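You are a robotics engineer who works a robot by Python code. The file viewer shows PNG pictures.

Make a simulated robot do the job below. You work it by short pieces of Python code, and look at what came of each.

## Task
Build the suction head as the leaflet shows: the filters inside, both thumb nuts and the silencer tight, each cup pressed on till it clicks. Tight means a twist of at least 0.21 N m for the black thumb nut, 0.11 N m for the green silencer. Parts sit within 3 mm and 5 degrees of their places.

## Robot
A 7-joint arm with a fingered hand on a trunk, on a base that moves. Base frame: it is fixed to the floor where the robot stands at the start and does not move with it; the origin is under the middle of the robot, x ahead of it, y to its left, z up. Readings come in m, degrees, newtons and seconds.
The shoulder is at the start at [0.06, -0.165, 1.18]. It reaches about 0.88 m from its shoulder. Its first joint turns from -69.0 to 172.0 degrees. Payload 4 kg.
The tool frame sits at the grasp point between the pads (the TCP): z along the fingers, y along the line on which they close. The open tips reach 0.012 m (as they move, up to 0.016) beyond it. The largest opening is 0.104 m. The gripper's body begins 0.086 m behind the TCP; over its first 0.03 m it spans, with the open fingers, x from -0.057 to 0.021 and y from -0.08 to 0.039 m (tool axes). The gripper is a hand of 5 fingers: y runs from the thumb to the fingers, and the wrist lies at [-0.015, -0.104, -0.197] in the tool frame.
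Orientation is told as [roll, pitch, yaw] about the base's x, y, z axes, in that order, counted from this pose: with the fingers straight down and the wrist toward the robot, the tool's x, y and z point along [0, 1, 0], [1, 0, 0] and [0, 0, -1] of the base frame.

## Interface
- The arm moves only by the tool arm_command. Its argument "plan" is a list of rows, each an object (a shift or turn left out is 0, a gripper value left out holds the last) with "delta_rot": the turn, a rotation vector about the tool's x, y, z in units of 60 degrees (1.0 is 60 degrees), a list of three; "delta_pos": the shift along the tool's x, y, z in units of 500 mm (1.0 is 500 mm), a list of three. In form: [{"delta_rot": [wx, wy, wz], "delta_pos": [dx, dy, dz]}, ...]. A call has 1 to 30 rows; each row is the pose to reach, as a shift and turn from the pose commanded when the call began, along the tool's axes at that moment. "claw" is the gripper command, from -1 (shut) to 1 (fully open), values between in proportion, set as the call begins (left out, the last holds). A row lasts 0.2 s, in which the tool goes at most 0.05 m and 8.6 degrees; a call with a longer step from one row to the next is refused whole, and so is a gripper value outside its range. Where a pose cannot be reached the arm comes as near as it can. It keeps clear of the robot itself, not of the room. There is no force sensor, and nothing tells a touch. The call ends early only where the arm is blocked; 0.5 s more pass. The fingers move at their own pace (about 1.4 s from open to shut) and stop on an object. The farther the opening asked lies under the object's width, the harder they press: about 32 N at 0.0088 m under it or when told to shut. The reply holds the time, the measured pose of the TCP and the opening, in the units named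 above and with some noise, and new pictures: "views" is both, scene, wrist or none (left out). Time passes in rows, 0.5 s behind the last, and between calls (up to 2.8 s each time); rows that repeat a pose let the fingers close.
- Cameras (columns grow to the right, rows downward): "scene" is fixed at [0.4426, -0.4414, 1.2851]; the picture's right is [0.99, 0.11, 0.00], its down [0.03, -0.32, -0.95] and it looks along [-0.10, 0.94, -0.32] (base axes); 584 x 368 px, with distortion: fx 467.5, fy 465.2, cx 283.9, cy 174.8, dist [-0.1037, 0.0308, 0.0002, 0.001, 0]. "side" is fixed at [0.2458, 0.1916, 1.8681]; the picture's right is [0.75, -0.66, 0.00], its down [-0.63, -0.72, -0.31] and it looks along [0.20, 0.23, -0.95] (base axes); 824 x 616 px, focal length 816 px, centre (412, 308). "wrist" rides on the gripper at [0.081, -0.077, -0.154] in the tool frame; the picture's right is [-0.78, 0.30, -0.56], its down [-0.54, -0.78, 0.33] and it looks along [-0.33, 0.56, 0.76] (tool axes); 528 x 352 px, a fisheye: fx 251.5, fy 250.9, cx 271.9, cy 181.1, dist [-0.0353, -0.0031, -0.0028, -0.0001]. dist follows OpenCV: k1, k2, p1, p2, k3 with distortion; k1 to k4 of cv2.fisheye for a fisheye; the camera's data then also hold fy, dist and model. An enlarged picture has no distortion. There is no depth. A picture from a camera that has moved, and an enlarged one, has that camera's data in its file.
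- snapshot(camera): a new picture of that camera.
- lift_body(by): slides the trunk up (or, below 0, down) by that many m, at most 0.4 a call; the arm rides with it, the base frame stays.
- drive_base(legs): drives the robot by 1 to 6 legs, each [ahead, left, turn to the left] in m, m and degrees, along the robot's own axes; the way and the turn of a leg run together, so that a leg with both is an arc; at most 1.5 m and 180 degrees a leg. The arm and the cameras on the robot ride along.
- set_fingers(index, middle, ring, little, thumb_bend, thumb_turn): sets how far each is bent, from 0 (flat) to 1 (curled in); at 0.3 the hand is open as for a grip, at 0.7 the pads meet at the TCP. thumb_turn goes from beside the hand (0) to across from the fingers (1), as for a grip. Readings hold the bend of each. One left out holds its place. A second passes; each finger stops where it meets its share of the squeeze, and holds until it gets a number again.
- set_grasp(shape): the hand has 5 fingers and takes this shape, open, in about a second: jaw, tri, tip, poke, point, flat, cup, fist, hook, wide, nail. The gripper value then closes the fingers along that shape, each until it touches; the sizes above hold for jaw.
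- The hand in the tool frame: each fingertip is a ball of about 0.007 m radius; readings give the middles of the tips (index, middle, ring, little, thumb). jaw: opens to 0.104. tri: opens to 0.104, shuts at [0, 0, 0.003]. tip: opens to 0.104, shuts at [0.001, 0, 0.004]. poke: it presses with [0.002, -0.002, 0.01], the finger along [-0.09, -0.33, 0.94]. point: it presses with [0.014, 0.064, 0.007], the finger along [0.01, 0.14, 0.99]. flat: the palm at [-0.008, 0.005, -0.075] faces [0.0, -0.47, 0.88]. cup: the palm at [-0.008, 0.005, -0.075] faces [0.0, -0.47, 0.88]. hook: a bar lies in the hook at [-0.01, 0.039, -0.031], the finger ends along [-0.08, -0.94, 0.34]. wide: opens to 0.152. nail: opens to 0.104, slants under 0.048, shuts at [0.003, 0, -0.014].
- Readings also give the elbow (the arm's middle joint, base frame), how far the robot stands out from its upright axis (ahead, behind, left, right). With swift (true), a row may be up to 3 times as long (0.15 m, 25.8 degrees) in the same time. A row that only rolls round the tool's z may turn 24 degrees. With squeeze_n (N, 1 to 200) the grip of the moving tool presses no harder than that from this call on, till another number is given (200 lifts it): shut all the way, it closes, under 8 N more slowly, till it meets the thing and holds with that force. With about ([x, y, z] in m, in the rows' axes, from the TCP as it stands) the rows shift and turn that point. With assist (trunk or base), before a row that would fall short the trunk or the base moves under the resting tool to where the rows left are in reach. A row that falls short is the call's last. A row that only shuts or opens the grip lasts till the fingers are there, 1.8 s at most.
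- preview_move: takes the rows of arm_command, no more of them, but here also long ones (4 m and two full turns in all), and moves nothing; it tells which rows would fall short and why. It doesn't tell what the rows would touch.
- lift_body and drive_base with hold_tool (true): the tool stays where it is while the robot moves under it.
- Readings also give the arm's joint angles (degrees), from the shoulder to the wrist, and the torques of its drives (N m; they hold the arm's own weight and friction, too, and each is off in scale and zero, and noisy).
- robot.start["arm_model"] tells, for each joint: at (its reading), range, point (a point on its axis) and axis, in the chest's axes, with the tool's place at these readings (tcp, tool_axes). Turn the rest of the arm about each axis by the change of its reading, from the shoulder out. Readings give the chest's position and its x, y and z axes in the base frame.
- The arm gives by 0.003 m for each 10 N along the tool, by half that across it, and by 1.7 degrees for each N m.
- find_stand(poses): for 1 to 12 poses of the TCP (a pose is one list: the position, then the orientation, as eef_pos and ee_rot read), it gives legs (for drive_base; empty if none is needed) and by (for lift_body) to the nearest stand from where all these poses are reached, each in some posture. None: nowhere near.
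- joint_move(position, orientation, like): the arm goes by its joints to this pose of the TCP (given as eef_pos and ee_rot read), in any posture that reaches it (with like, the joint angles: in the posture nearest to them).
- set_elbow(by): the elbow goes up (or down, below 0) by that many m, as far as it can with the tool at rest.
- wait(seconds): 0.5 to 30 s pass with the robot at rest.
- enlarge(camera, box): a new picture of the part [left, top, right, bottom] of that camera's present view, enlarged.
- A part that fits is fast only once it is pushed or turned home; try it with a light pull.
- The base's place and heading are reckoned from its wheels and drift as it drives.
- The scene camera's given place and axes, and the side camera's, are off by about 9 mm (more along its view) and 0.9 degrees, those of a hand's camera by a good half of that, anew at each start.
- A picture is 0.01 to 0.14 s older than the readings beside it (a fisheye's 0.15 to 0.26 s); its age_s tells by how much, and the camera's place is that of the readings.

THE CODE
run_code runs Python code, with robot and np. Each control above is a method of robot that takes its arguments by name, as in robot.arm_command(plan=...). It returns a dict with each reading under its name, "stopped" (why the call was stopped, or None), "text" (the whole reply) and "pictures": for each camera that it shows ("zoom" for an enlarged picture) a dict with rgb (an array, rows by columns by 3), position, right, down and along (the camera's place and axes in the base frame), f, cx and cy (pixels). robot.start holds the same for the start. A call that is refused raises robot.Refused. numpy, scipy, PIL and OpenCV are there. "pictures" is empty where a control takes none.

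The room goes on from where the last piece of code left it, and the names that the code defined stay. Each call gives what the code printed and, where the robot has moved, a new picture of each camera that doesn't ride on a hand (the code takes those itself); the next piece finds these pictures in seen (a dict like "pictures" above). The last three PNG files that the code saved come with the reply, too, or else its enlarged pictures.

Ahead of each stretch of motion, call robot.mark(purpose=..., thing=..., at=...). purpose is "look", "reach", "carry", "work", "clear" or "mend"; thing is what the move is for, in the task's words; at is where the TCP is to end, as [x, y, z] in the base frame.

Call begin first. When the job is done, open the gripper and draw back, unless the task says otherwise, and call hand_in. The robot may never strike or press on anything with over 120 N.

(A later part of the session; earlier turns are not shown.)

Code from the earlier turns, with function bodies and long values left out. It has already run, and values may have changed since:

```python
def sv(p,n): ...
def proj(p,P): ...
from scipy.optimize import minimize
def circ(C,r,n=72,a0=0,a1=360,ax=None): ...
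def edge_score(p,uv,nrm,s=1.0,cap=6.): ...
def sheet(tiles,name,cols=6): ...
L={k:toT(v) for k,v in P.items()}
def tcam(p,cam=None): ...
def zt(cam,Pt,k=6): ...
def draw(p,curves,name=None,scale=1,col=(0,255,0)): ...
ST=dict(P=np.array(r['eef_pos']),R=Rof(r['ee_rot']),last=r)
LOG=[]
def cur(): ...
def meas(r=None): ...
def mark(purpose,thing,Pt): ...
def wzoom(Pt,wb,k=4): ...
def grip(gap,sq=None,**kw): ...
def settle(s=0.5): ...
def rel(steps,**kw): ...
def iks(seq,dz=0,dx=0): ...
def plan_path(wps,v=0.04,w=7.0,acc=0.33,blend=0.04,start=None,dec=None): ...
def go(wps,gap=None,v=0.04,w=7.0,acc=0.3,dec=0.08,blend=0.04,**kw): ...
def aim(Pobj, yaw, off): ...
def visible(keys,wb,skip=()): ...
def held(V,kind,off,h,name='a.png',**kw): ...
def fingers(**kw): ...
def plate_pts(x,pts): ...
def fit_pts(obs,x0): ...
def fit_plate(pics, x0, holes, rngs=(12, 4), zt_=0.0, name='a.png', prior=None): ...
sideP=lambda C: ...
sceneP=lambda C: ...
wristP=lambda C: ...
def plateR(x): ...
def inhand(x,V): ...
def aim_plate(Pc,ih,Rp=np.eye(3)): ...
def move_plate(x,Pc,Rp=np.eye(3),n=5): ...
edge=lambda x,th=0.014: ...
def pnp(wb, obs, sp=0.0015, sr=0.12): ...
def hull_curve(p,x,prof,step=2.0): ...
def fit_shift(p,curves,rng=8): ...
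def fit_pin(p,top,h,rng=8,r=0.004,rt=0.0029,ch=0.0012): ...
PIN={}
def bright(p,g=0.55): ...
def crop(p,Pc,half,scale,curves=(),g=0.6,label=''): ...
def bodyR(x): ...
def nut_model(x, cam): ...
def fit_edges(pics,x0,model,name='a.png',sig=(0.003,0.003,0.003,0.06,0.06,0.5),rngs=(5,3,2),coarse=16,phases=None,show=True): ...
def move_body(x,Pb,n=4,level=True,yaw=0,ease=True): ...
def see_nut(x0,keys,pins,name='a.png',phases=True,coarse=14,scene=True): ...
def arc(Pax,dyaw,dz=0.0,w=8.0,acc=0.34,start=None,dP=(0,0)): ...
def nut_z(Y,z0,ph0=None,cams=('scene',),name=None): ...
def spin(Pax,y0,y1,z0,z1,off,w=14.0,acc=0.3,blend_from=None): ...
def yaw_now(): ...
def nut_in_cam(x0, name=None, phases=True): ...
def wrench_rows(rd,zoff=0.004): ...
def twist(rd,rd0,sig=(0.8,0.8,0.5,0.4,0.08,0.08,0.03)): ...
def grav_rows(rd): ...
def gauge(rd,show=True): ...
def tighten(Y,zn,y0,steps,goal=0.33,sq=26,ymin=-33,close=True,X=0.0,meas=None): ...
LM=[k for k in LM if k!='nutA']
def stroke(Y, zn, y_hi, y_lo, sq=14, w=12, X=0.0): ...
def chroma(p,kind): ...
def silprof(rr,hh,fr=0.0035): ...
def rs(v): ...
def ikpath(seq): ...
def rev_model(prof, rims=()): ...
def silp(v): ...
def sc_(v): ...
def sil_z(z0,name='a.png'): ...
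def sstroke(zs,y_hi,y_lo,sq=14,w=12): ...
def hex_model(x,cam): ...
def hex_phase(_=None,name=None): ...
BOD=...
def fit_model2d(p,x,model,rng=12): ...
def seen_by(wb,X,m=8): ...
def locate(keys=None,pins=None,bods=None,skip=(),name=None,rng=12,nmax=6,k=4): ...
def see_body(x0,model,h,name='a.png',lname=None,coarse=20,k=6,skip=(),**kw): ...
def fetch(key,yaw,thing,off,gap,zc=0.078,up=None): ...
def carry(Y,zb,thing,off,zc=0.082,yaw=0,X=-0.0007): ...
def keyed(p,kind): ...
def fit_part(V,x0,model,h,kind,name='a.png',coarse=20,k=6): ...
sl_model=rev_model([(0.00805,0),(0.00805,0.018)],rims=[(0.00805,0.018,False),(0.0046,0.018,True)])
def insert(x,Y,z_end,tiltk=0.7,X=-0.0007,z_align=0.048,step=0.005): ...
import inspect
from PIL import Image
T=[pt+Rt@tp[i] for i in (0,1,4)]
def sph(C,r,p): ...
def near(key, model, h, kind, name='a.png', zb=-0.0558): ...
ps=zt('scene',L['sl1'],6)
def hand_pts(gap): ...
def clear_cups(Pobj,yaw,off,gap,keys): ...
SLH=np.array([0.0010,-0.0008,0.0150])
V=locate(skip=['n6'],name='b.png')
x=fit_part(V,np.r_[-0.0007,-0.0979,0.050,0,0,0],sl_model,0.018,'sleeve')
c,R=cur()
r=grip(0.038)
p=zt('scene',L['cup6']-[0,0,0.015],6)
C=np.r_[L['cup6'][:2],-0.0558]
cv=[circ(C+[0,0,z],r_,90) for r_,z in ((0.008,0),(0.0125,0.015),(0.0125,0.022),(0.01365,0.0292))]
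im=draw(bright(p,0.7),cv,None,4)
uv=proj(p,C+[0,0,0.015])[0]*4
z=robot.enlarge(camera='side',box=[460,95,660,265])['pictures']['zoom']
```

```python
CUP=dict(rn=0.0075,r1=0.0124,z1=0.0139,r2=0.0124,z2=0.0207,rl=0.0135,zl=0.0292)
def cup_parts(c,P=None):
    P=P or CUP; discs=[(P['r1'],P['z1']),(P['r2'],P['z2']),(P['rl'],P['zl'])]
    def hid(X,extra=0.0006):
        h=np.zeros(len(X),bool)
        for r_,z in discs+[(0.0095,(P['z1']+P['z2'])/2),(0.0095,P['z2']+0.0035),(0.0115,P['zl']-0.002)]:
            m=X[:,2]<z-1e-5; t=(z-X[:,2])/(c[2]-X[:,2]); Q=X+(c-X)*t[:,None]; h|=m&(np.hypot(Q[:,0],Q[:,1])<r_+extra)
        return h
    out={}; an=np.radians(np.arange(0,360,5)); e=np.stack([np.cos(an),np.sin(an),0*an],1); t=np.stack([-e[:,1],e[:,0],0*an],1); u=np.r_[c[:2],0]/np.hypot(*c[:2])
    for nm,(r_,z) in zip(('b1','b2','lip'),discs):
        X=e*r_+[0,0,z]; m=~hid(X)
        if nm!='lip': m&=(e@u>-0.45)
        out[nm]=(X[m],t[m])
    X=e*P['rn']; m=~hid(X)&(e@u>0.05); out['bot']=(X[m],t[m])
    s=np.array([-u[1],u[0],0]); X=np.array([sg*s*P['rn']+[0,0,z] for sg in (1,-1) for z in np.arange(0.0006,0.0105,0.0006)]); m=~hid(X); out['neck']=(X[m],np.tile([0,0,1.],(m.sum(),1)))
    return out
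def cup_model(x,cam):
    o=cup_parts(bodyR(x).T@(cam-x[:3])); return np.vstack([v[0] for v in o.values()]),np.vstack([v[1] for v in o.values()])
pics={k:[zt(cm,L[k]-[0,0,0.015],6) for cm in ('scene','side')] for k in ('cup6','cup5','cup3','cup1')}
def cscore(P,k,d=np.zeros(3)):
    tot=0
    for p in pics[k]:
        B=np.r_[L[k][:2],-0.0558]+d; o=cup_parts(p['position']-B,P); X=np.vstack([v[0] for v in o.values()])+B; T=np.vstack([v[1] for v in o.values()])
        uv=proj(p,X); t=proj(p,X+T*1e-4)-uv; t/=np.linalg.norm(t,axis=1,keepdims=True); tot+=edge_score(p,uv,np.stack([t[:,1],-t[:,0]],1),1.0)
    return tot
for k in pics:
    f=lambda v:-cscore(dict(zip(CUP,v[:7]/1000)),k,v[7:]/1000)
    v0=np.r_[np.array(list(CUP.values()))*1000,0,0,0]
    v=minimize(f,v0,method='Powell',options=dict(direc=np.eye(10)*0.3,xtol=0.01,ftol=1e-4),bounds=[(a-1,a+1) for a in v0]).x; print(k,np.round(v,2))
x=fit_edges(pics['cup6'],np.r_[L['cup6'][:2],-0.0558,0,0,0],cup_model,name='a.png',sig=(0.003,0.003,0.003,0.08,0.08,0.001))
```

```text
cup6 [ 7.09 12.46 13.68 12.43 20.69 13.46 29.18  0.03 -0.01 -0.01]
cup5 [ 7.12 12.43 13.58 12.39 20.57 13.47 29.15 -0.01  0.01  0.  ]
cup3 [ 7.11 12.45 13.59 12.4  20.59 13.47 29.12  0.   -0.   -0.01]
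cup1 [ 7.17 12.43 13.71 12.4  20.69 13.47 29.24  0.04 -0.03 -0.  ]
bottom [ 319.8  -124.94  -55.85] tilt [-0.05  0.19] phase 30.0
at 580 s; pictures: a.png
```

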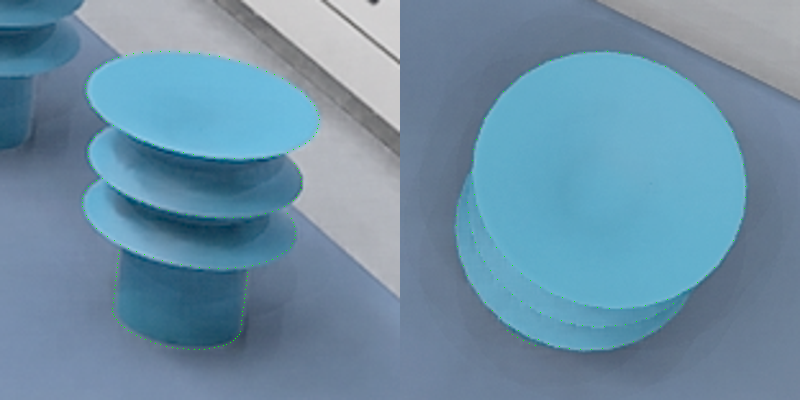

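```python
CUP.update(rn=0.00725,r1=0.01245,z1=0.01365,r2=0.0124,z2=0.02065,rl=0.01347,zl=0.0292)
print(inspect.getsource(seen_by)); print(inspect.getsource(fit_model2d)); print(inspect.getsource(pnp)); print({k:(np.round(v[0],4),v[2]) for k,v in BOD.items()})
def onplane(p,uv,z):
    d=p['along']+p['right']*(uv[0]-p['cx'])/p['f']+p['down']*(uv[1]-p['cy'])/p['f']; return p['position']+d*(z-p['position'][2])/d[2]
ps=tcam(robot.snapshot(camera='side')['pictures']['side'])
pin_model=rev_model([(0.003,0),(0.003,0.0052),(0.0019,0.0065)])
MP={}; T=[]
for i,uv in enumerate([(375,240),(407,257),(441,274),(475,291),(510,308),(545,326)]):
    X=onplane(ps,uv,-0.051); pp=[zt(cm,X,6) for cm in ('scene','side')]
    x=fit_edges(pp,np.r_[X[:2],-0.0558,0,0,0],pin_model,name='t.png',sig=(0.003,0.003,0.001,0.001,0.001,0.001),coarse=10); MP['mp%d'%(i+1)]=x; T.append(Image.open('t.png').resize((400,200)))
sheet(T,'a.png',2)
```

```text
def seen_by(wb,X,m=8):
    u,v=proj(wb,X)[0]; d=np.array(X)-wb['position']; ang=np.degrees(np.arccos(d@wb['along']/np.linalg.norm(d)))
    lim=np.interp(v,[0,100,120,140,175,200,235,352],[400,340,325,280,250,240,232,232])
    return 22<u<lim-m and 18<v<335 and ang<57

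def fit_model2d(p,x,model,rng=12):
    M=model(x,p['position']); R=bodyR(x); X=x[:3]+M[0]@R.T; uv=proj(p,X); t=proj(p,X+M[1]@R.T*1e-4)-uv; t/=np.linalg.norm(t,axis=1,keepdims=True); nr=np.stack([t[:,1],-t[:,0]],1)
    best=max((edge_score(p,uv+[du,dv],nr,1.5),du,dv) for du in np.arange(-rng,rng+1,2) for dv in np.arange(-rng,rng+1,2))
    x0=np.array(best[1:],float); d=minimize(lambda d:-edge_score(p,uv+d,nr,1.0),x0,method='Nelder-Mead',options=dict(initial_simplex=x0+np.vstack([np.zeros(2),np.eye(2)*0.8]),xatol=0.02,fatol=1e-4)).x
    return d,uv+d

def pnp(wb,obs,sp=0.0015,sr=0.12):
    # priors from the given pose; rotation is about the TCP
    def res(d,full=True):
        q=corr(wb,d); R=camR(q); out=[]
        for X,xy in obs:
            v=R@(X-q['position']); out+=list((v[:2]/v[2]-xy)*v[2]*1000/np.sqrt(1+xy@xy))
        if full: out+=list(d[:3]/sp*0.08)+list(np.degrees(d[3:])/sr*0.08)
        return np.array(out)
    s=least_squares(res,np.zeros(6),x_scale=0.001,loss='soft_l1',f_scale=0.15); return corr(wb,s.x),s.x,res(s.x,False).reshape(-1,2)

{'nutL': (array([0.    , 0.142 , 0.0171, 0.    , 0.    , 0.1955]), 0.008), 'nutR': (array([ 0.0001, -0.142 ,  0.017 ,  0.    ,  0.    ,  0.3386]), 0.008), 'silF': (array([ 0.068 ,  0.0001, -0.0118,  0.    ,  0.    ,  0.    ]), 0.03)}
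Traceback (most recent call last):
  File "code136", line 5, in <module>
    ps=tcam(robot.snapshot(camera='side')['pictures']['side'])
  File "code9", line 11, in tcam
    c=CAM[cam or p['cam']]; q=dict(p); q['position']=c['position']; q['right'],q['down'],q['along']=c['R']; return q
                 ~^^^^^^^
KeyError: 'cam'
at 580 s; pictures: none, as the robot has not moved
```

```python
ps=tcam(robot.snapshot(camera='side')['pictures']['side'],'side')
pin_model=rev_model([(0.003,0),(0.003,0.0052),(0.0019,0.0065)])
MP={}; T=[]
for i,uv in enumerate([(375,240),(407,257),(441,274),(475,291),(510,308),(545,326)]):
    X=onplane(ps,uv,-0.051); pp=[zt(cm,X,6) for cm in ('scene','side')]
    x=fit_edges(pp,np.r_[X[:2],-0.0558,0,0,0],pin_model,name='t.png',sig=(0.003,0.003,0.001,0.001,0.001,0.001),coarse=10); MP['mp%d'%(i+1)]=x; T.append(Image.open('t.png').resize((400,200)))
sheet(T,'a.png',2)
import os; os.remove('t.png')
```

```text
bottom [264.95 125.18 -55.9 ] tilt [-0.01  0.02] phase 30.0
bottom [265.01  75.15 -55.92] tilt [-0.01  0.02] phase 30.0
bottom [265.    25.23 -56.05] tilt [-0.    0.02] phase 0.0
bottom [265.01 -24.82 -56.01] tilt [-0.    0.02] phase 0.0
bottom [265.   -74.84 -56.04] tilt [-0.    0.02] phase 30.0
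bottom [ 265.01 -124.87  -55.98] tilt [0.   0.03] phase 30.0
at 580 s; pictures: a.png
```

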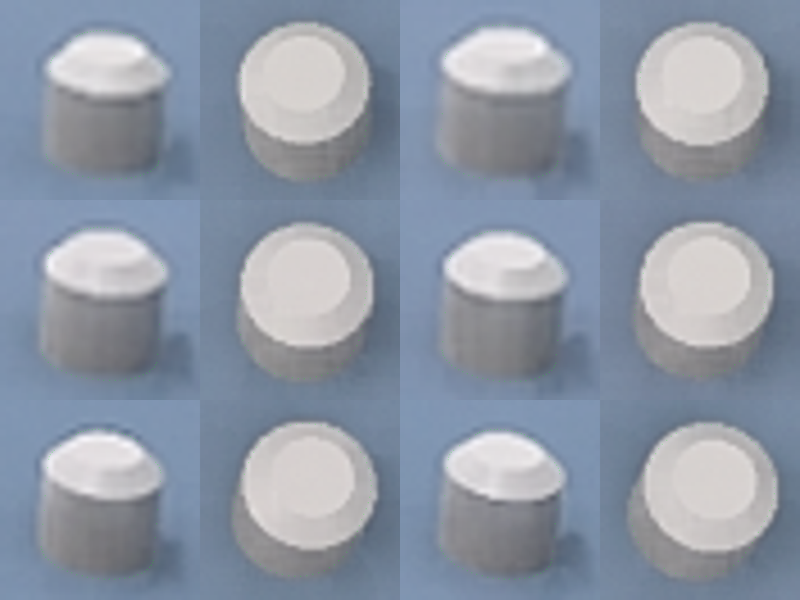

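```python
for k_,x_ in MP.items(): x_[3:]=0; BOD[k_]=(x_,pin_model,0.004)
CUPOFF=np.array([0.0010,-0.0008,0.0208])
r=fetch('cup1',0,'cup',CUPOFF,0.038); settle()
V,x=near('cup1',cup_model,0.029,'cup')
pt,Rt=V['tool']; print('by L',np.round(Rt.T@(np.r_[L['cup1'][:2],-0.0558]-pt)*1000,2))
sv(bright(wzoom(L['cup1'],V['pose'],3)),'b.png'); sv(zt('scene',L['cup1'],6),'c.png')
```

```text
t584.0 cmd [318.8 122.9 -34. ] [-0.2 -0.1 -0.1] meas-cmd [1.9 1.2 0.8] [ 0.39 -0.16  0.13] gap 0.0391 q [68.2, 14.2, -97.6, 52.3, 44.5, -43.2, 62.6] chest z 1.3313
    cam-derived - cmd [ 3.4  3.3 -0.5] [0.54 0.03 0.3 ]
bottom [320.96 127.36 -54.8 ] tilt [ 0.28 -0.15] phase 0.0
tool [322.12 126.33 -34.34] part in tool [ 0.93 -1.18 20.47]
by L [-1.38 -2.29 21.45]
at 584 s; pictures: scene, side, a.png, b.png, c.png
```

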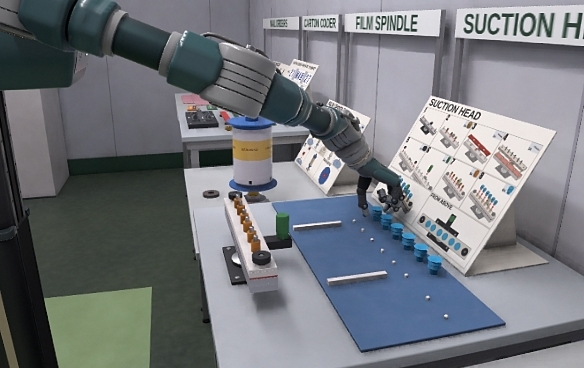

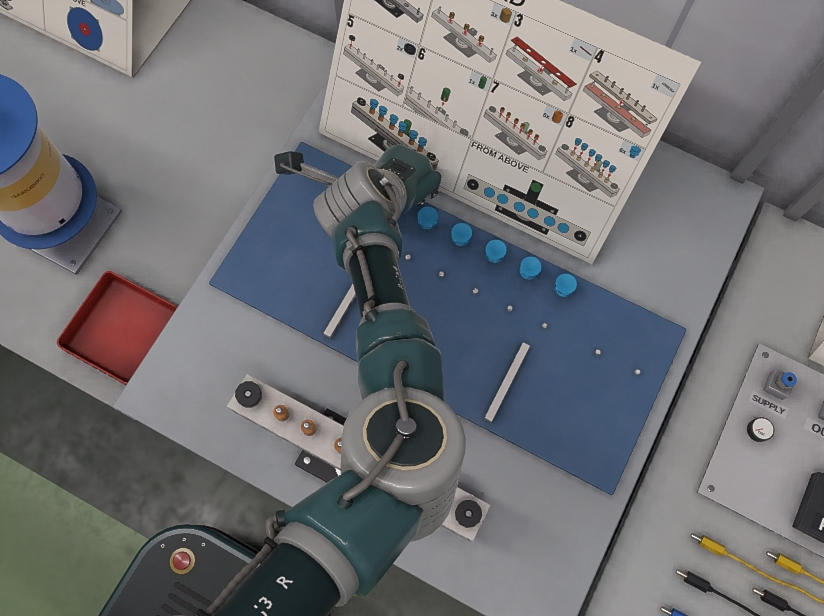

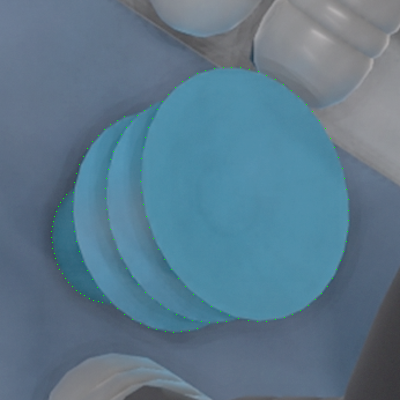

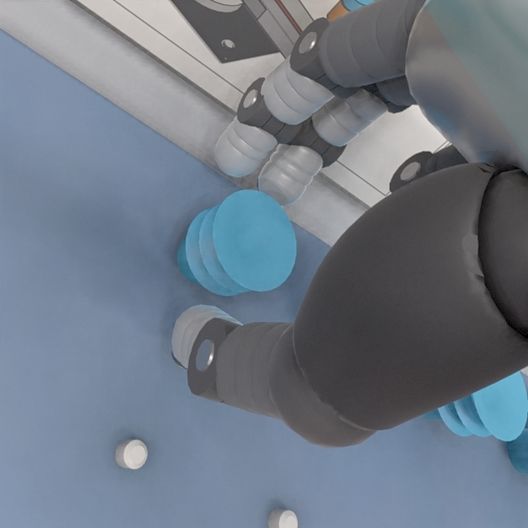

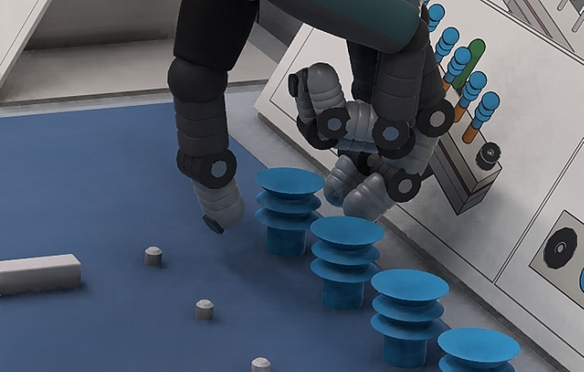

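```python
LM.remove('cup1')
r=grip(0.0,10)
V,x=near('cup1',cup_model,0.029,'cup'); sv(zt('scene',L['cup1'],6),'c.png')
```

```text
t586.7 gap 0.019 bend [0.65, 0.65, 0.99, 1.0, 0.61, 1.0] tips [[8.2, 14.1, 4.6], [-9.3, 15.1, 3.3], [-0.3, -18.9, 3.2]]
bottom [318.42 127.18 -54.93] tilt [ 2.02 -0.63] phase 30.0
tool [319.91 125.59 -34.47] part in tool [ 1.54 -1.5  20.46]
at 587 s; pictures: scene, side, a.png, c.png
```

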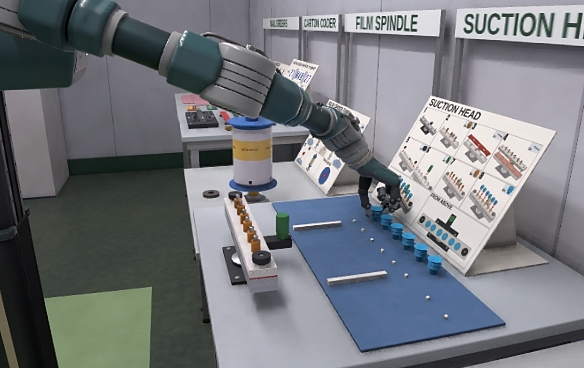

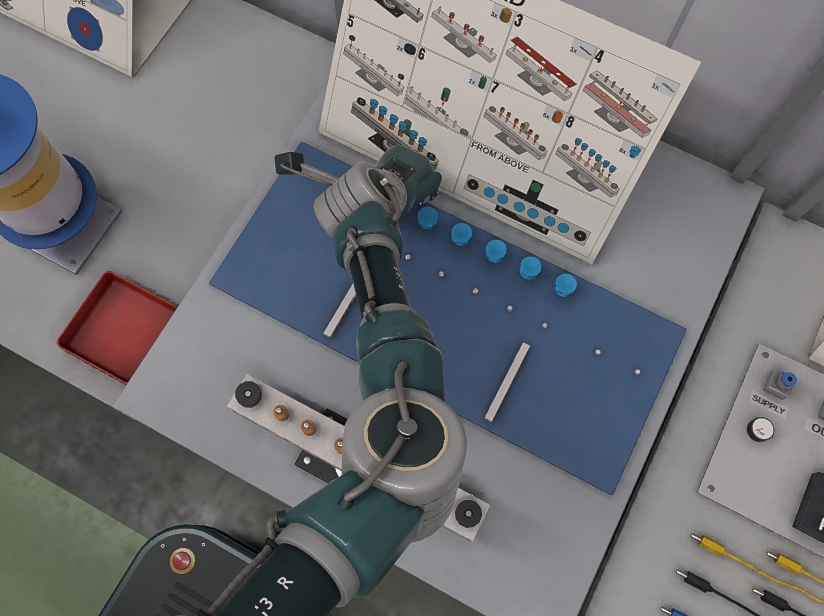

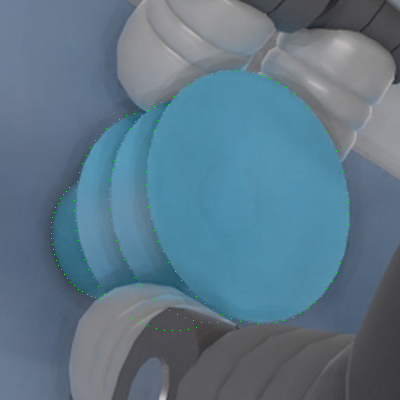

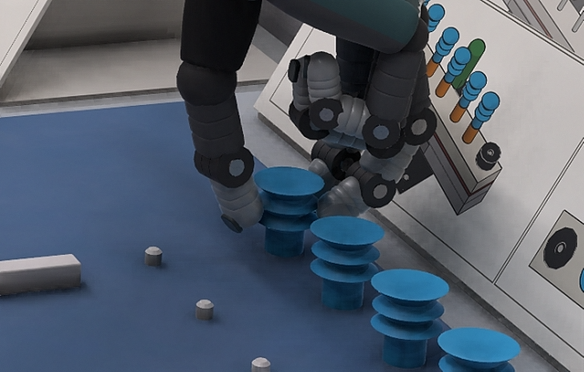

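```python
CH=np.array([0.0012,-0.0015,0.0205])
r=carry(0.0981,0.0505,'cup',CH,zc=0.088)
print([np.round(np.array(ST['last']['fingertips'][i])*1000,1).tolist() for i in (0,1,4)])
V=locate(skip=['n1'],name='b.png'); x=fit_part(V,np.r_[-0.0007,0.0981,0.050,0,0,0],cup_model,0.029,'cup')
sv(zt('scene',np.array([-0.0007,0.098,0.05]),6),'c.png')
```

```text
t590.3 cmd [-1.1 95.7 72. ] [-0.2 -0.1 -0.1] meas-cmd [0.7 1.6 0.5] [ 0.39 -0.16  0.13] gap 0.0187 q [71.1, 45.0, -105.8, 136.5, 22.1, -86.1, 100.2] chest z 1.3312
    cam-derived - cmd [-0.   2.8 -0.8] [0.42 0.04 0.34]
[[8.2, 14.1, 4.6], [-9.3, 15.1, 3.3], [-0.3, -18.9, 3.2]]
tool [-0.24 97.15 71.54] [0.08 0.   0.14] true-cmd [ 0.86  1.45 -0.46] [0.33 0.08 0.29] res {'cup2': 0.09, 'nutL': 0.03, 'mp1': 0.06, 'mp2': 0.05}
bottom [-1.48 97.37 50.06] tilt [0.29 0.84] phase 30.0
   in tool [ 0.19 -1.25 21.48]
at 591 s; pictures: scene, side, b.png, a.png, c.png
```

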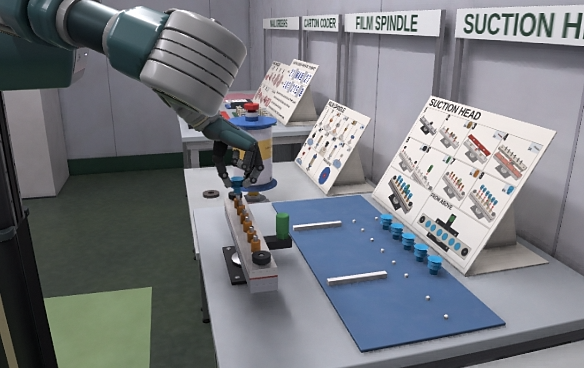

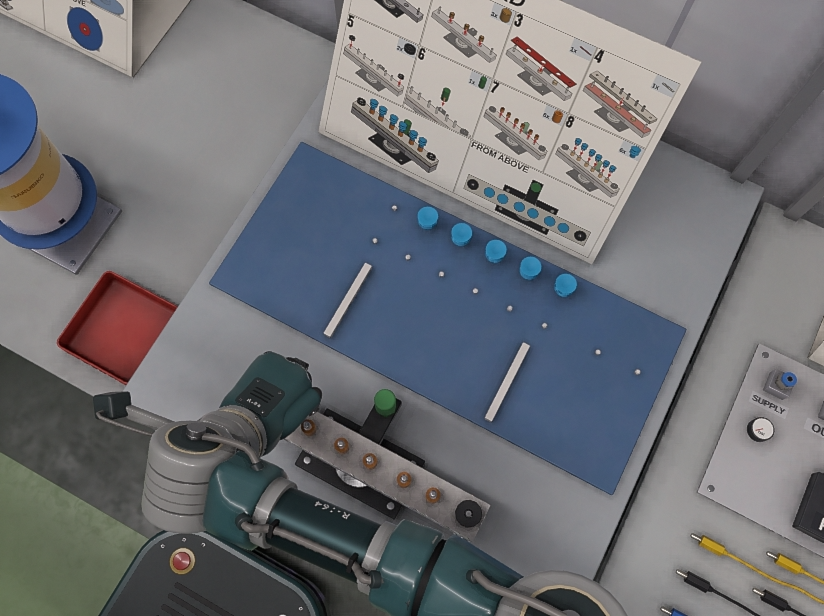

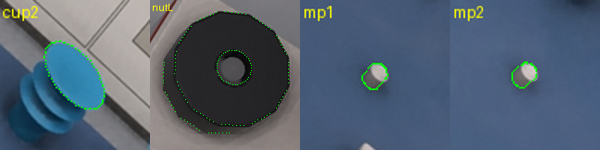

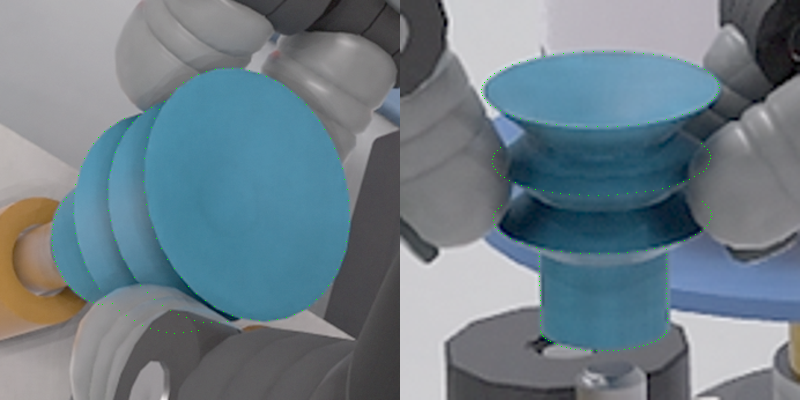

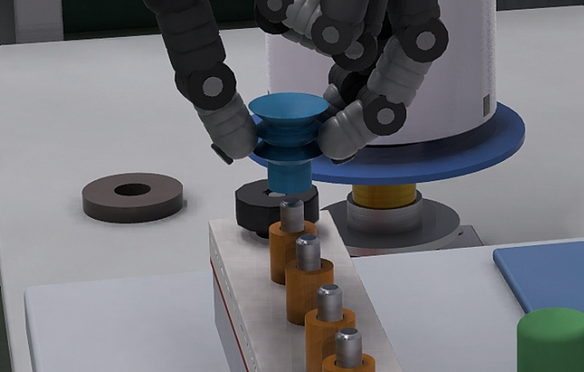

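```python
def see_cup(Y,z,key,name='a.png',lname=None,coarse=16):
    V=locate(skip=[key],name=lname); x=fit_part(V,np.r_[-0.0007,Y,z,0,0,0],cup_model,0.029,'cup',name=name,coarse=coarse); return V,x
r=insert(x,0.0981,0.0365,tiltk=0.8); gauge(r); settle()
V,x=see_cup(0.0981,0.038,'n1')
sv(zt('scene',np.array([-0.0007,0.098,0.045]),6),'c.png')
```

```text
t592.5 cmd [-0.6 96.5 58.5] [-0.5 -0.8 -0.1] meas-cmd [1.4 0.9 1.3] [0.52 0.11 0.03] gap 0.0187 q [69.3, 44.5, -106.6, 135.1, 19.4, -85.4, 100.6] chest z 1.3312
    cam-derived - cmd [1.5 2.2 0.1] [0.54 0.24 0.25]
t592.5 yaw -0.1 twist -0.01 F [0.5 0.4 0.1] gap 0.0187
tool [ 0.48 97.84 57.83] [ 0.06 -0.54  0.12] true-cmd [ 1.05  1.32 -0.62] [0.54 0.21 0.28] res {'cup2': 0.11, 'nutL': 0.01, 'mp1': 0.08, 'mp2': 0.12}
bottom [-0.82 98.3  36.98] tilt [ 0.13 -0.07] phase 30.0
   in tool [ 0.45 -1.5  20.84]
at 593 s; pictures: scene, side, a.png, c.png
```

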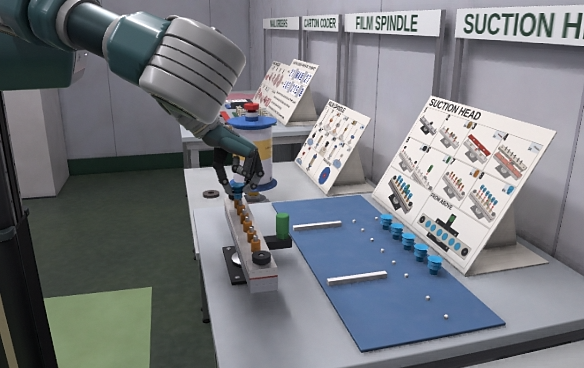

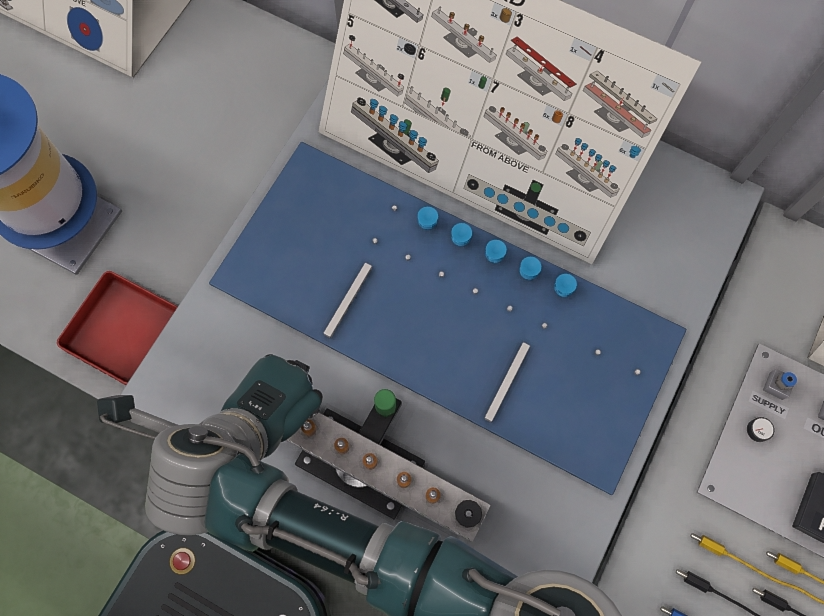

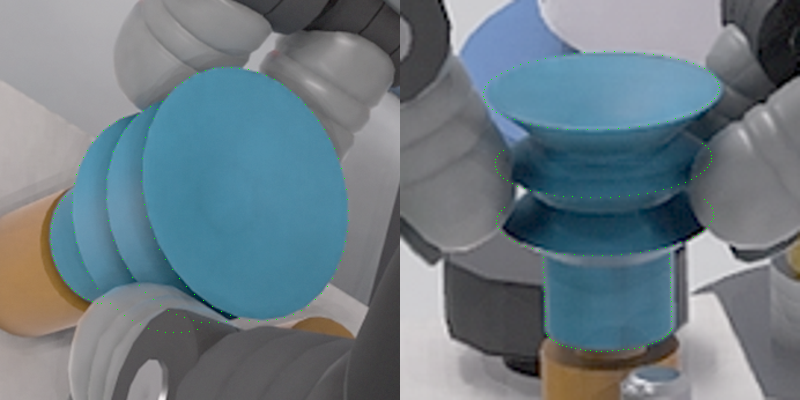

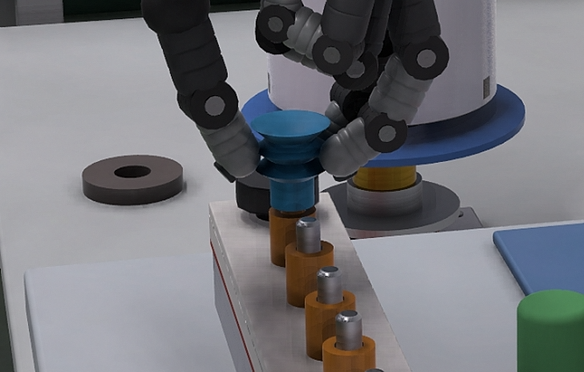

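```python
def force(rd,r0):
    A_=wrench_rows(rd); d=np.array(rd['joint torques'])-np.array(r0['joint torques']); s=np.array([0.5,0.5,0.3,0.3,0.1,0.1,0.05])
    M=np.vstack([A_/s[:,None],np.diag(1/np.array([20,20,60,0.15,0.15,0.15]))]); w=np.linalg.lstsq(M,np.r_[d/s,np.zeros(6)],rcond=None)[0]
    print('t%.1f F'%rd['time'],np.round(w[:3],1),'M',np.round(w[3:],2),'dtau',np.round(d,2),'gap',rd['finger_gap'],'tips',[np.round(np.array(rd['fingertips'][i])*1000,1).tolist() for i in (0,1,4)]); return w
r0=dict(ST['last']); c,R=cur(); mark('work','cup',c-[0,0,0.008])
r=rel([[0,0,-1],[0,0,-2.5],[0,0,-4],[0,0,-5.5],[0,0,-7]],gap=0.0,squeeze_n=22); force(r,r0); r=settle(); force(r,r0)
V,x=see_cup(0.0981,0.036,'n1')
sv(zt('scene',np.array([-0.0007,0.098,0.045]),6),'c.png')
```

```text
t594.2 cmd [-0.6 96.5 51.5] [-0.5 -0.8 -0.1] meas-cmd [1.8 0.7 5.3] [0.62 0.01 0.03] gap 0.0171 q [68.8, 44.5, -106.7, 134.6, 18.8, -85.0, 100.6] chest z 1.3312
    cam-derived - cmd [1.  1.2 3.8] [0.69 0.14 0.3 ]
t594.2 F [ 1.8  2.6 -9. ] M [-0.11 -0.09 -0.03] dtau [-2.89 -1.6  -1.79 -1.48  0.4   0.35 -0.01] gap 0.0171 tips [[9.3, 11.5, 2.9], [-7.6, 12.7, 3.1], [0.4, -17.2, 3.5]]
t594.7 F [ 1.4  1.7 -8.1] M [-0.02 -0.06 -0.02] dtau [-2.29 -0.55 -1.85 -1.32  0.45  0.3   0.01] gap 0.0171 tips [[9.3, 11.5, 2.9], [-9.9, 13.1, 2.0], [-1.7, -17.8, 2.0]]
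tool [ 0.59 97.8  54.69] [ 0.15 -0.64  0.14] true-cmd [1.16 1.28 3.24] [0.63 0.11 0.3 ] res {'cup2': 0.1, 'nutL': 0.02, 'mp1': 0.05, 'mp2': 0.08}
bottom [-0.8  97.81 35.07] tilt [-0.38 -0.48] phase 0.0
   in tool [-0.03 -1.6  19.6 ]
at 595 s; pictures: scene, side, a.png, c.png
```

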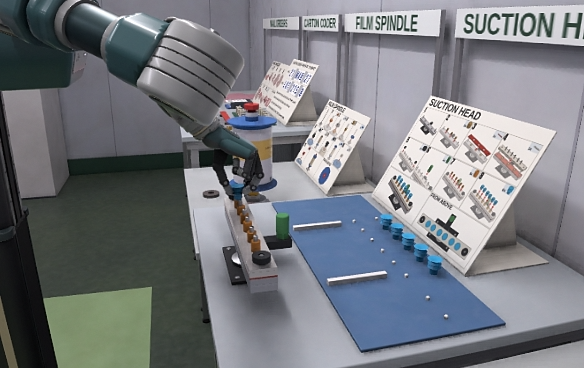

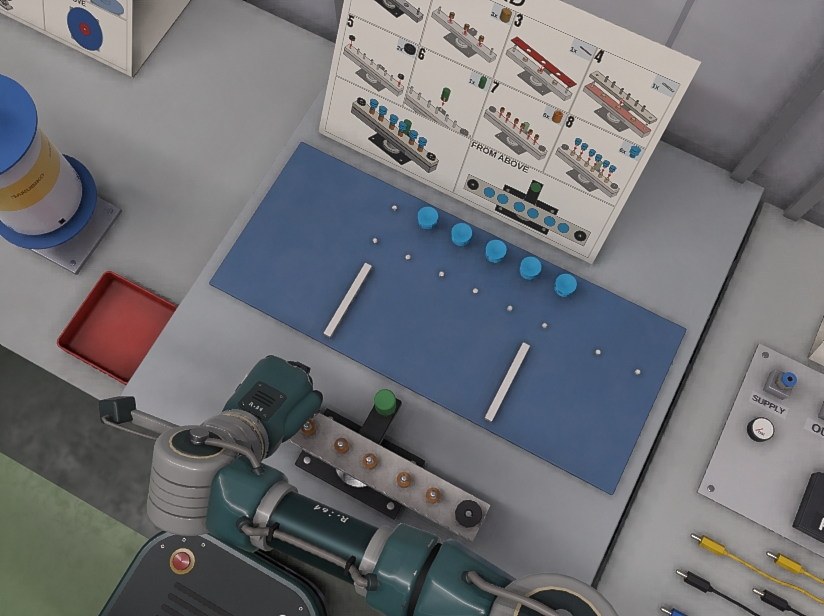

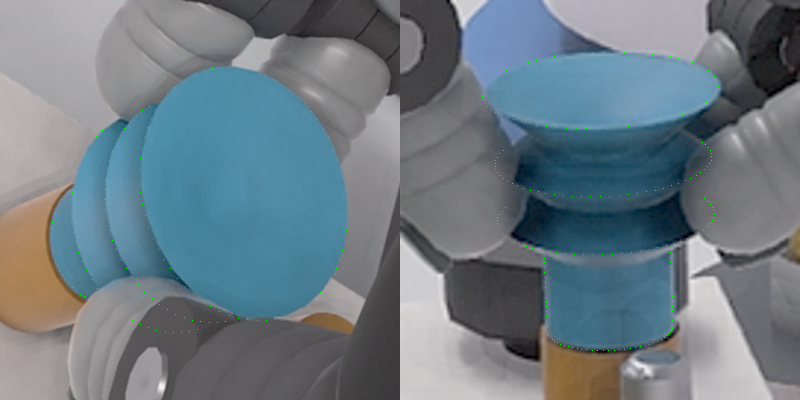

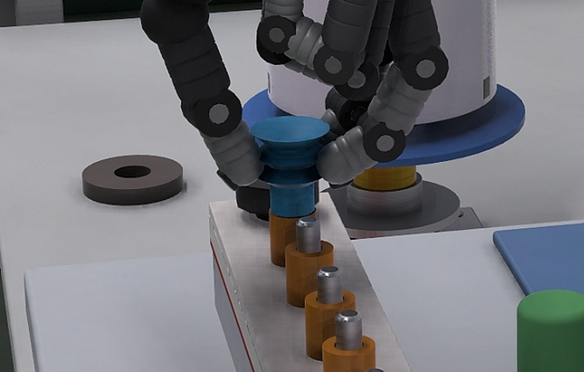

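```python
r=rel([[0,0,-1.5],[0,0,-3],[0,0,-4.5]],gap=0.0,squeeze_n=28); force(r,r0)
V,x=see_cup(0.0981,0.035,'n1')
sv(zt('scene',np.array([-0.0007,0.098,0.045]),6),'c.png')
```

```text
t595.5 cmd [-0.6 96.5 47. ] [-0.5 -0.8 -0.1] meas-cmd [ 2.7 -1.   9. ] [ 0.22 -0.39  0.23] gap 0.0159 q [68.6, 44.2, -106.6, 134.3, 18.5, -85.3, 100.5] chest z 1.3312
    cam-derived - cmd [1.3 2.7 7.2] [ 0.38 -0.11  0.33]
t595.5 F [  1.    3.9 -16.9] M [-0.11 -0.12 -0.06] dtau [-5.62 -2.12 -4.29 -2.16  1.3   0.71 -0.01] gap 0.0159 tips [[8.5, 11.7, 3.7], [-7.2, 13.1, 1.5], [-1.0, -19.1, 2.6]]
tool [ 1.25 97.55 54.11] [-0.1  -0.84  0.16] true-cmd [1.82 1.03 7.16] [ 0.38 -0.09  0.31] res {'cup2': 0.11, 'nutL': 0.02, 'mp1': 0.02, 'mp2': 0.11}
bottom [-0.76 97.94 35.2 ] tilt [-0.31 -0.69] phase 30.0
   in tool [ 0.43 -2.28 18.88]
at 596 s; pictures: scene, side, a.png, c.png
```

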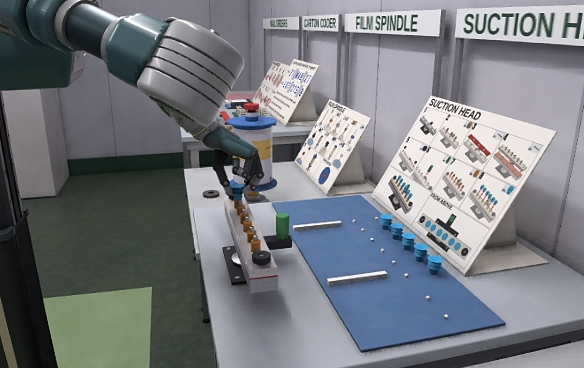

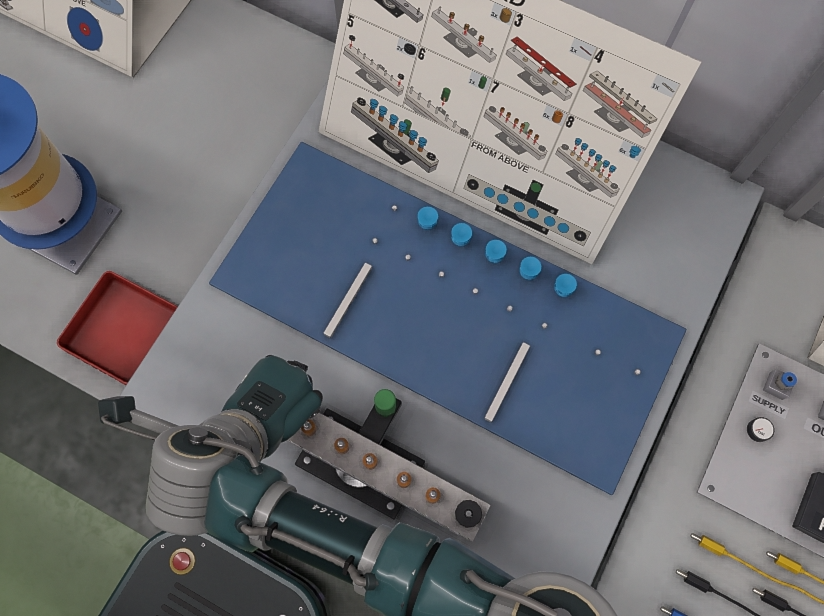

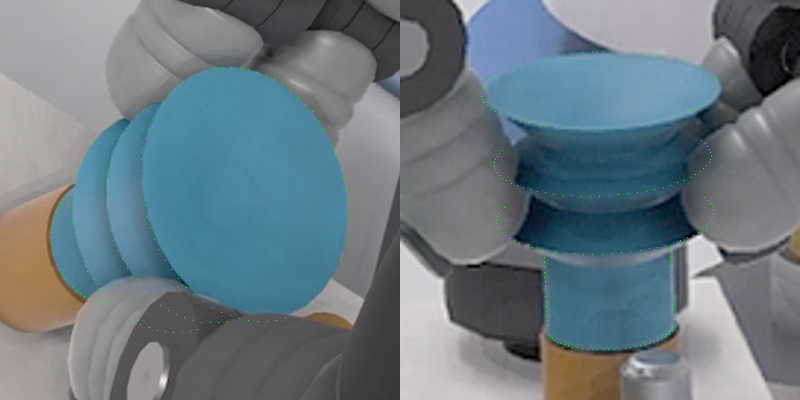

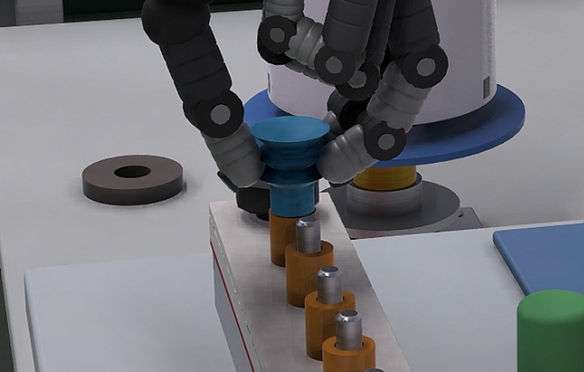

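```python
c,R=cur(); mark('work','cup',c+[0,0,0.0113])
r=rel([[0,0,4],[0,0,8],[0,0,10],[0,0,11.3]],gap=0.0,squeeze_n=6); force(r,r0); r=settle(); force(r,r0)
V,x=see_cup(0.0981,0.035,'n1')
sv(zt('scene',np.array([-0.0007,0.098,0.045]),6),'c.png')
```

```text
t596.8 cmd [-0.6 96.5 58.3] [-0.5 -0.8 -0.1] meas-cmd [ 2.   0.3 -0. ] [0.12 0.11 0.23] gap 0.0186 q [68.8, 44.6, -106.3, 134.9, 19.1, -85.5, 100.1] chest z 1.3305
    cam-derived - cmd [ 0.4  1.8 -1.7] [0.2  0.24 0.3 ]
t596.8 F [ 0.5 -2.1  0.7] M [ 0.06 -0.1  -0.01] dtau [-0.3   1.42  0.1  -0.32 -0.28 -0.46 -0.02] gap 0.0186 tips [[8.7, 13.7, 4.0], [-9.4, 13.7, 3.2], [-0.6, -19.2, 3.4]]
t597.3 F [ 0.8 -0.9  1.1] M [-0.06 -0.06 -0.06] dtau [ 0.08 -0.15  0.55 -0.36 -0.32 -0.4   0.  ] gap 0.0186 tips [[8.7, 13.7, 4.0], [-9.9, 14.2, 4.6], [-1.1, -19.8, 2.7]]
tool [ 0.72 97.64 56.34] [-0.33 -0.47  0.16] true-cmd [ 1.29  1.12 -1.91] [0.15 0.29 0.31] res {'cup2': 0.15, 'cup3': 0.08, 'nutL': 0.02, 'mp1': 0.06, 'mp2': 0.08}
bottom [-0.86 97.7  35.08] tilt [-0.44  0.04] phase 0.0
   in tool [ 0.18 -1.76 21.24]
at 597 s; pictures: scene, side, a.png, c.png
```

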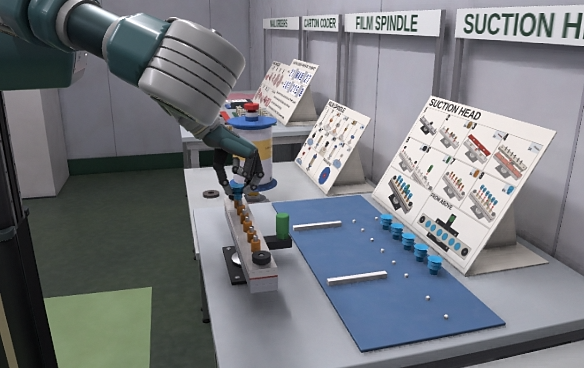

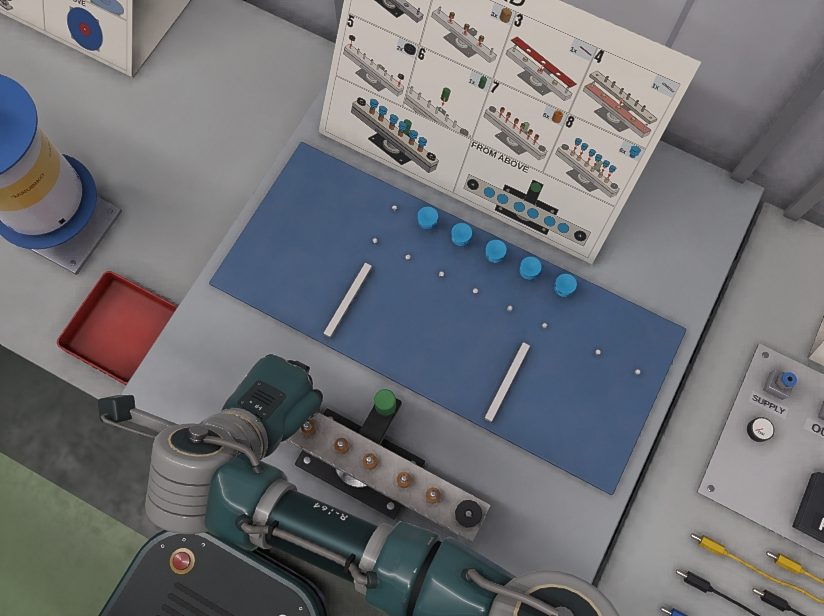

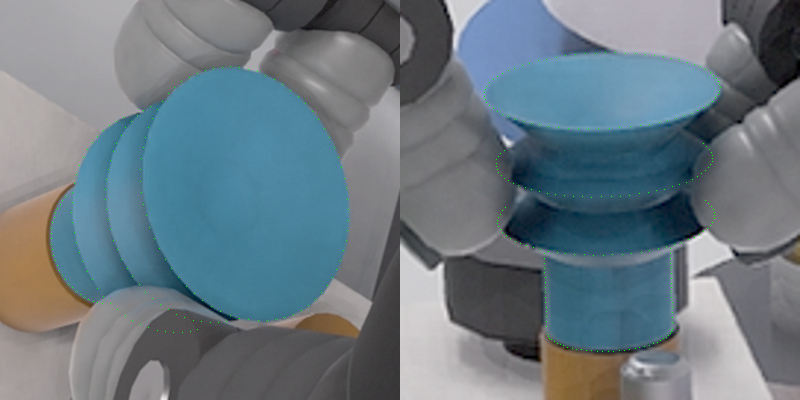

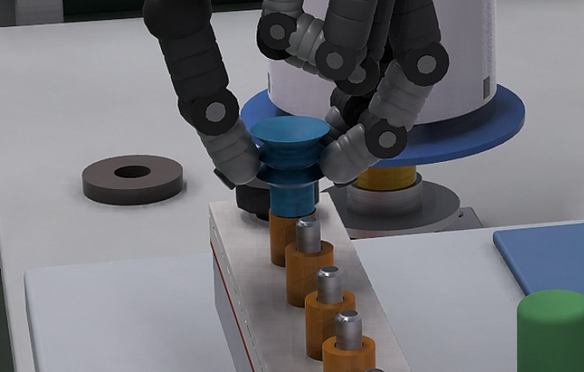

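```python
r=rel([[0,0,1.3],[0,0,2.5]]); force(r,r0); r=settle(); force(r,r0)
V,x=see_cup(0.0981,0.035,'n1')
sv(zt('scene',np.array([-0.0007,0.098,0.045]),6),'c.png')
```

```text
t598.8 cmd [-0.6 96.5 60.8] [-0.5 -0.8 -0.1] meas-cmd [1.7 0.8 0.3] [0.12 0.11 0.13] gap 0.0168 q [69.7, 44.2, -106.9, 135.1, 19.6, -85.8, 100.7] chest z 1.3328
    cam-derived - cmd [ 1.1  2.1 -1.3] [0.23 0.29 0.29]
t598.8 F [ 0.3  0.7 -1.4] M [-0.09 -0.09 -0.07] dtau [-0.77 -1.21 -0.22 -0.27 -0.05 -0.08  0.02] gap 0.0168 tips [[9.1, 13.9, 4.1], [-9.9, 14.2, 4.6], [-1.1, -19.8, 2.7]]
t599.3 F [-0.   0.5 -0.6] M [-0.06 -0.05 -0.03] dtau [-0.53 -0.74 -0.08 -0.05 -0.01 -0.02  0.  ] gap 0.0168 tips [[9.1, 13.9, 4.1], [-9.9, 14.2, 4.6], [-1.1, -19.8, 2.7]]
tool [ 0.65 97.91 59.44] [-0.24 -0.49  0.12] true-cmd [ 1.22  1.39 -1.31] [0.24 0.27 0.27] res {'cup2': 0.12, 'nutL': 0.01, 'mp1': 0.04, 'mp2': 0.1}
bottom [-1.1  97.42 37.52] tilt [-1.71  0.48] phase 30.0
   in tool [-0.39 -1.93 21.91]
at 603 s; pictures: scene, side, a.png, c.png
```

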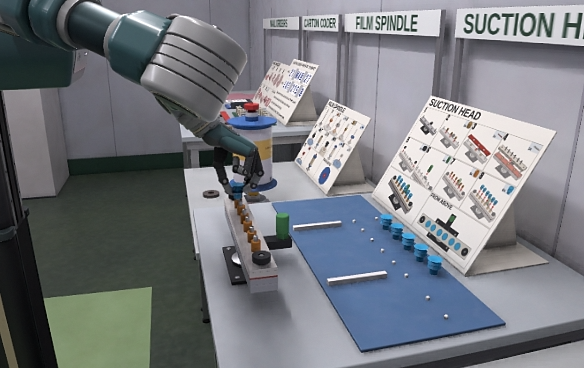

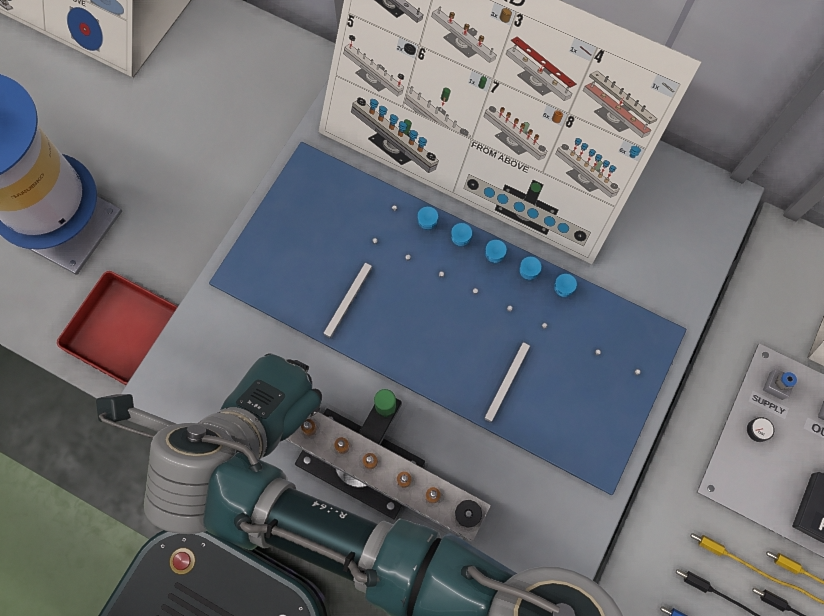

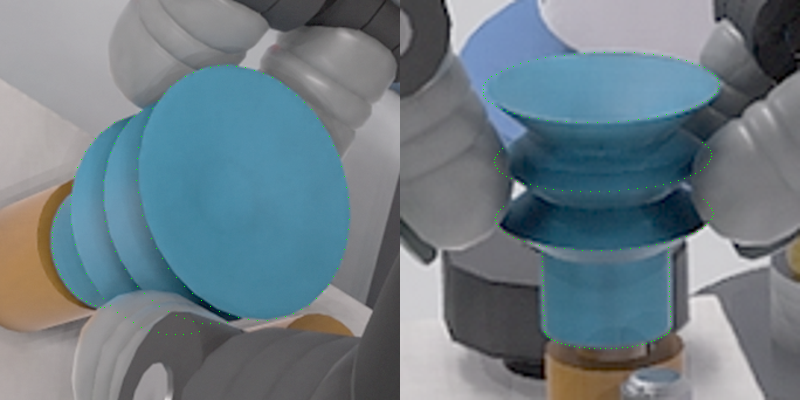

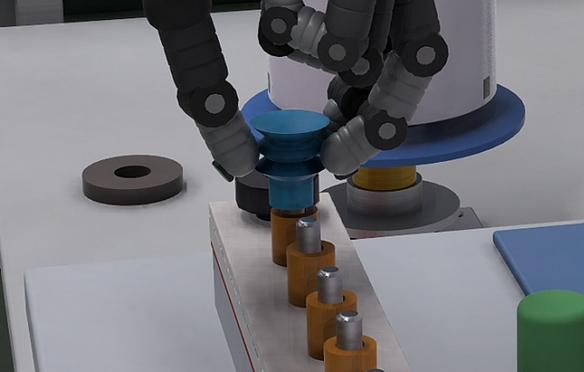

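```python
for q in LOG[-7:]:
    d=q[2]; print(d['time'],np.round(meas(d)[0]*1000,1),d['joint torques'],d['finger_gap'],d.get('stopped'))
V,x=see_cup(0.0981,0.037,'n1')
sv(zt('scene',np.array([-0.0007,0.0,0.03]),4),'c.png'); sv(zt('side',np.array([-0.0007,-0.04,0.03]),4),'b.png')
print(LOG[-1][2]['text'])
```

```text
586.7 [320.7 123.1 -32.2] [18.07, 0.02, 4.63, 0.93, -0.53, 0.36, -0.04] 0.019 None
590.3 [-0.4 97.3 72.5] [10.41, 1.73, 4.5, 2.73, -0.88, 0.0, 0.0] 0.0187 None
592.5 [ 0.9 97.5 59.7] [10.35, 1.92, 4.53, 2.96, -0.93, 0.03, 0.01] 0.0187 None
594.2 [ 1.2 97.2 56.7] [8.01, 1.26, 2.81, 1.57, -0.42, 0.33, -0.03] 0.0171 None
595.5 [ 2.2 95.5 55.9] [5.28, 0.74, 0.31, 0.89, 0.48, 0.69, -0.03] 0.0159 None
596.8 [ 1.4 96.8 58.2] [10.6, 4.28, 4.7, 2.73, -1.1, -0.48, -0.04] 0.0186 None
598.8 [ 1.1 97.3 61. ] [10.13, 1.65, 4.38, 2.78, -0.87, -0.1, 0.0] 0.0168 None
tool [ 0.56 97.95 59.55] [-0.23 -0.48  0.12] true-cmd [ 1.13  1.43 -1.2 ] [0.25 0.27 0.27] res {'cup2': 0.17, 'nutL': 0.02, 'mp1': 0.05, 'mp2': 0.11}
bottom [-1.14 97.42 37.54] tilt [-1.75  0.51] phase 30.0
   in tool [-0.43 -1.89 22.  ]
time: 598.8
eef_pos: [0.256, 0.4215, 0.9724]
ee_rot: [-0.3, -0.6, 20.2]
finger_gap: 0.0168
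shape: tri
bend: [0.64, 0.64, 1.0, 1.0, 0.62, 1.0]
fingertips: [[0.0091, 0.0139, 0.0041], [-0.0099, 0.0142, 0.0046], [-0.0245, -0.0055, -0.0636], [-0.0366, -0.0055, -0.0689], [-0.0011, -0.0198, 0.0027]]
joint angles: [69.7, 44.2, -106.9, 135.1, 19.6, -85.8, 100.7]
joint torques: [10.13, 1.65, 4.38, 2.78, -0.87, -0.1, 0.0]
elbow: [0.2818, 0.0825, 1.2336]
joints allow a turn about the tool's z of: [70.0, -70.0]
trunk travel left (down, up): [-0.827, 0.083]
robot x, y, heading: [-0.1327, 0.3467, 19.7]
stands out: [0.445, 0.24, 0.24, 0.463]
chest position: [-0.13, 0.3458, 1.3328]
chest axes: [[0.9399, 0.3416, -0.002], [-0.3416, 0.9399, 0.0023], [0.0027, -0.0015, 1.0]]
at 603 s; pictures: a.png, c.png, b.png
```

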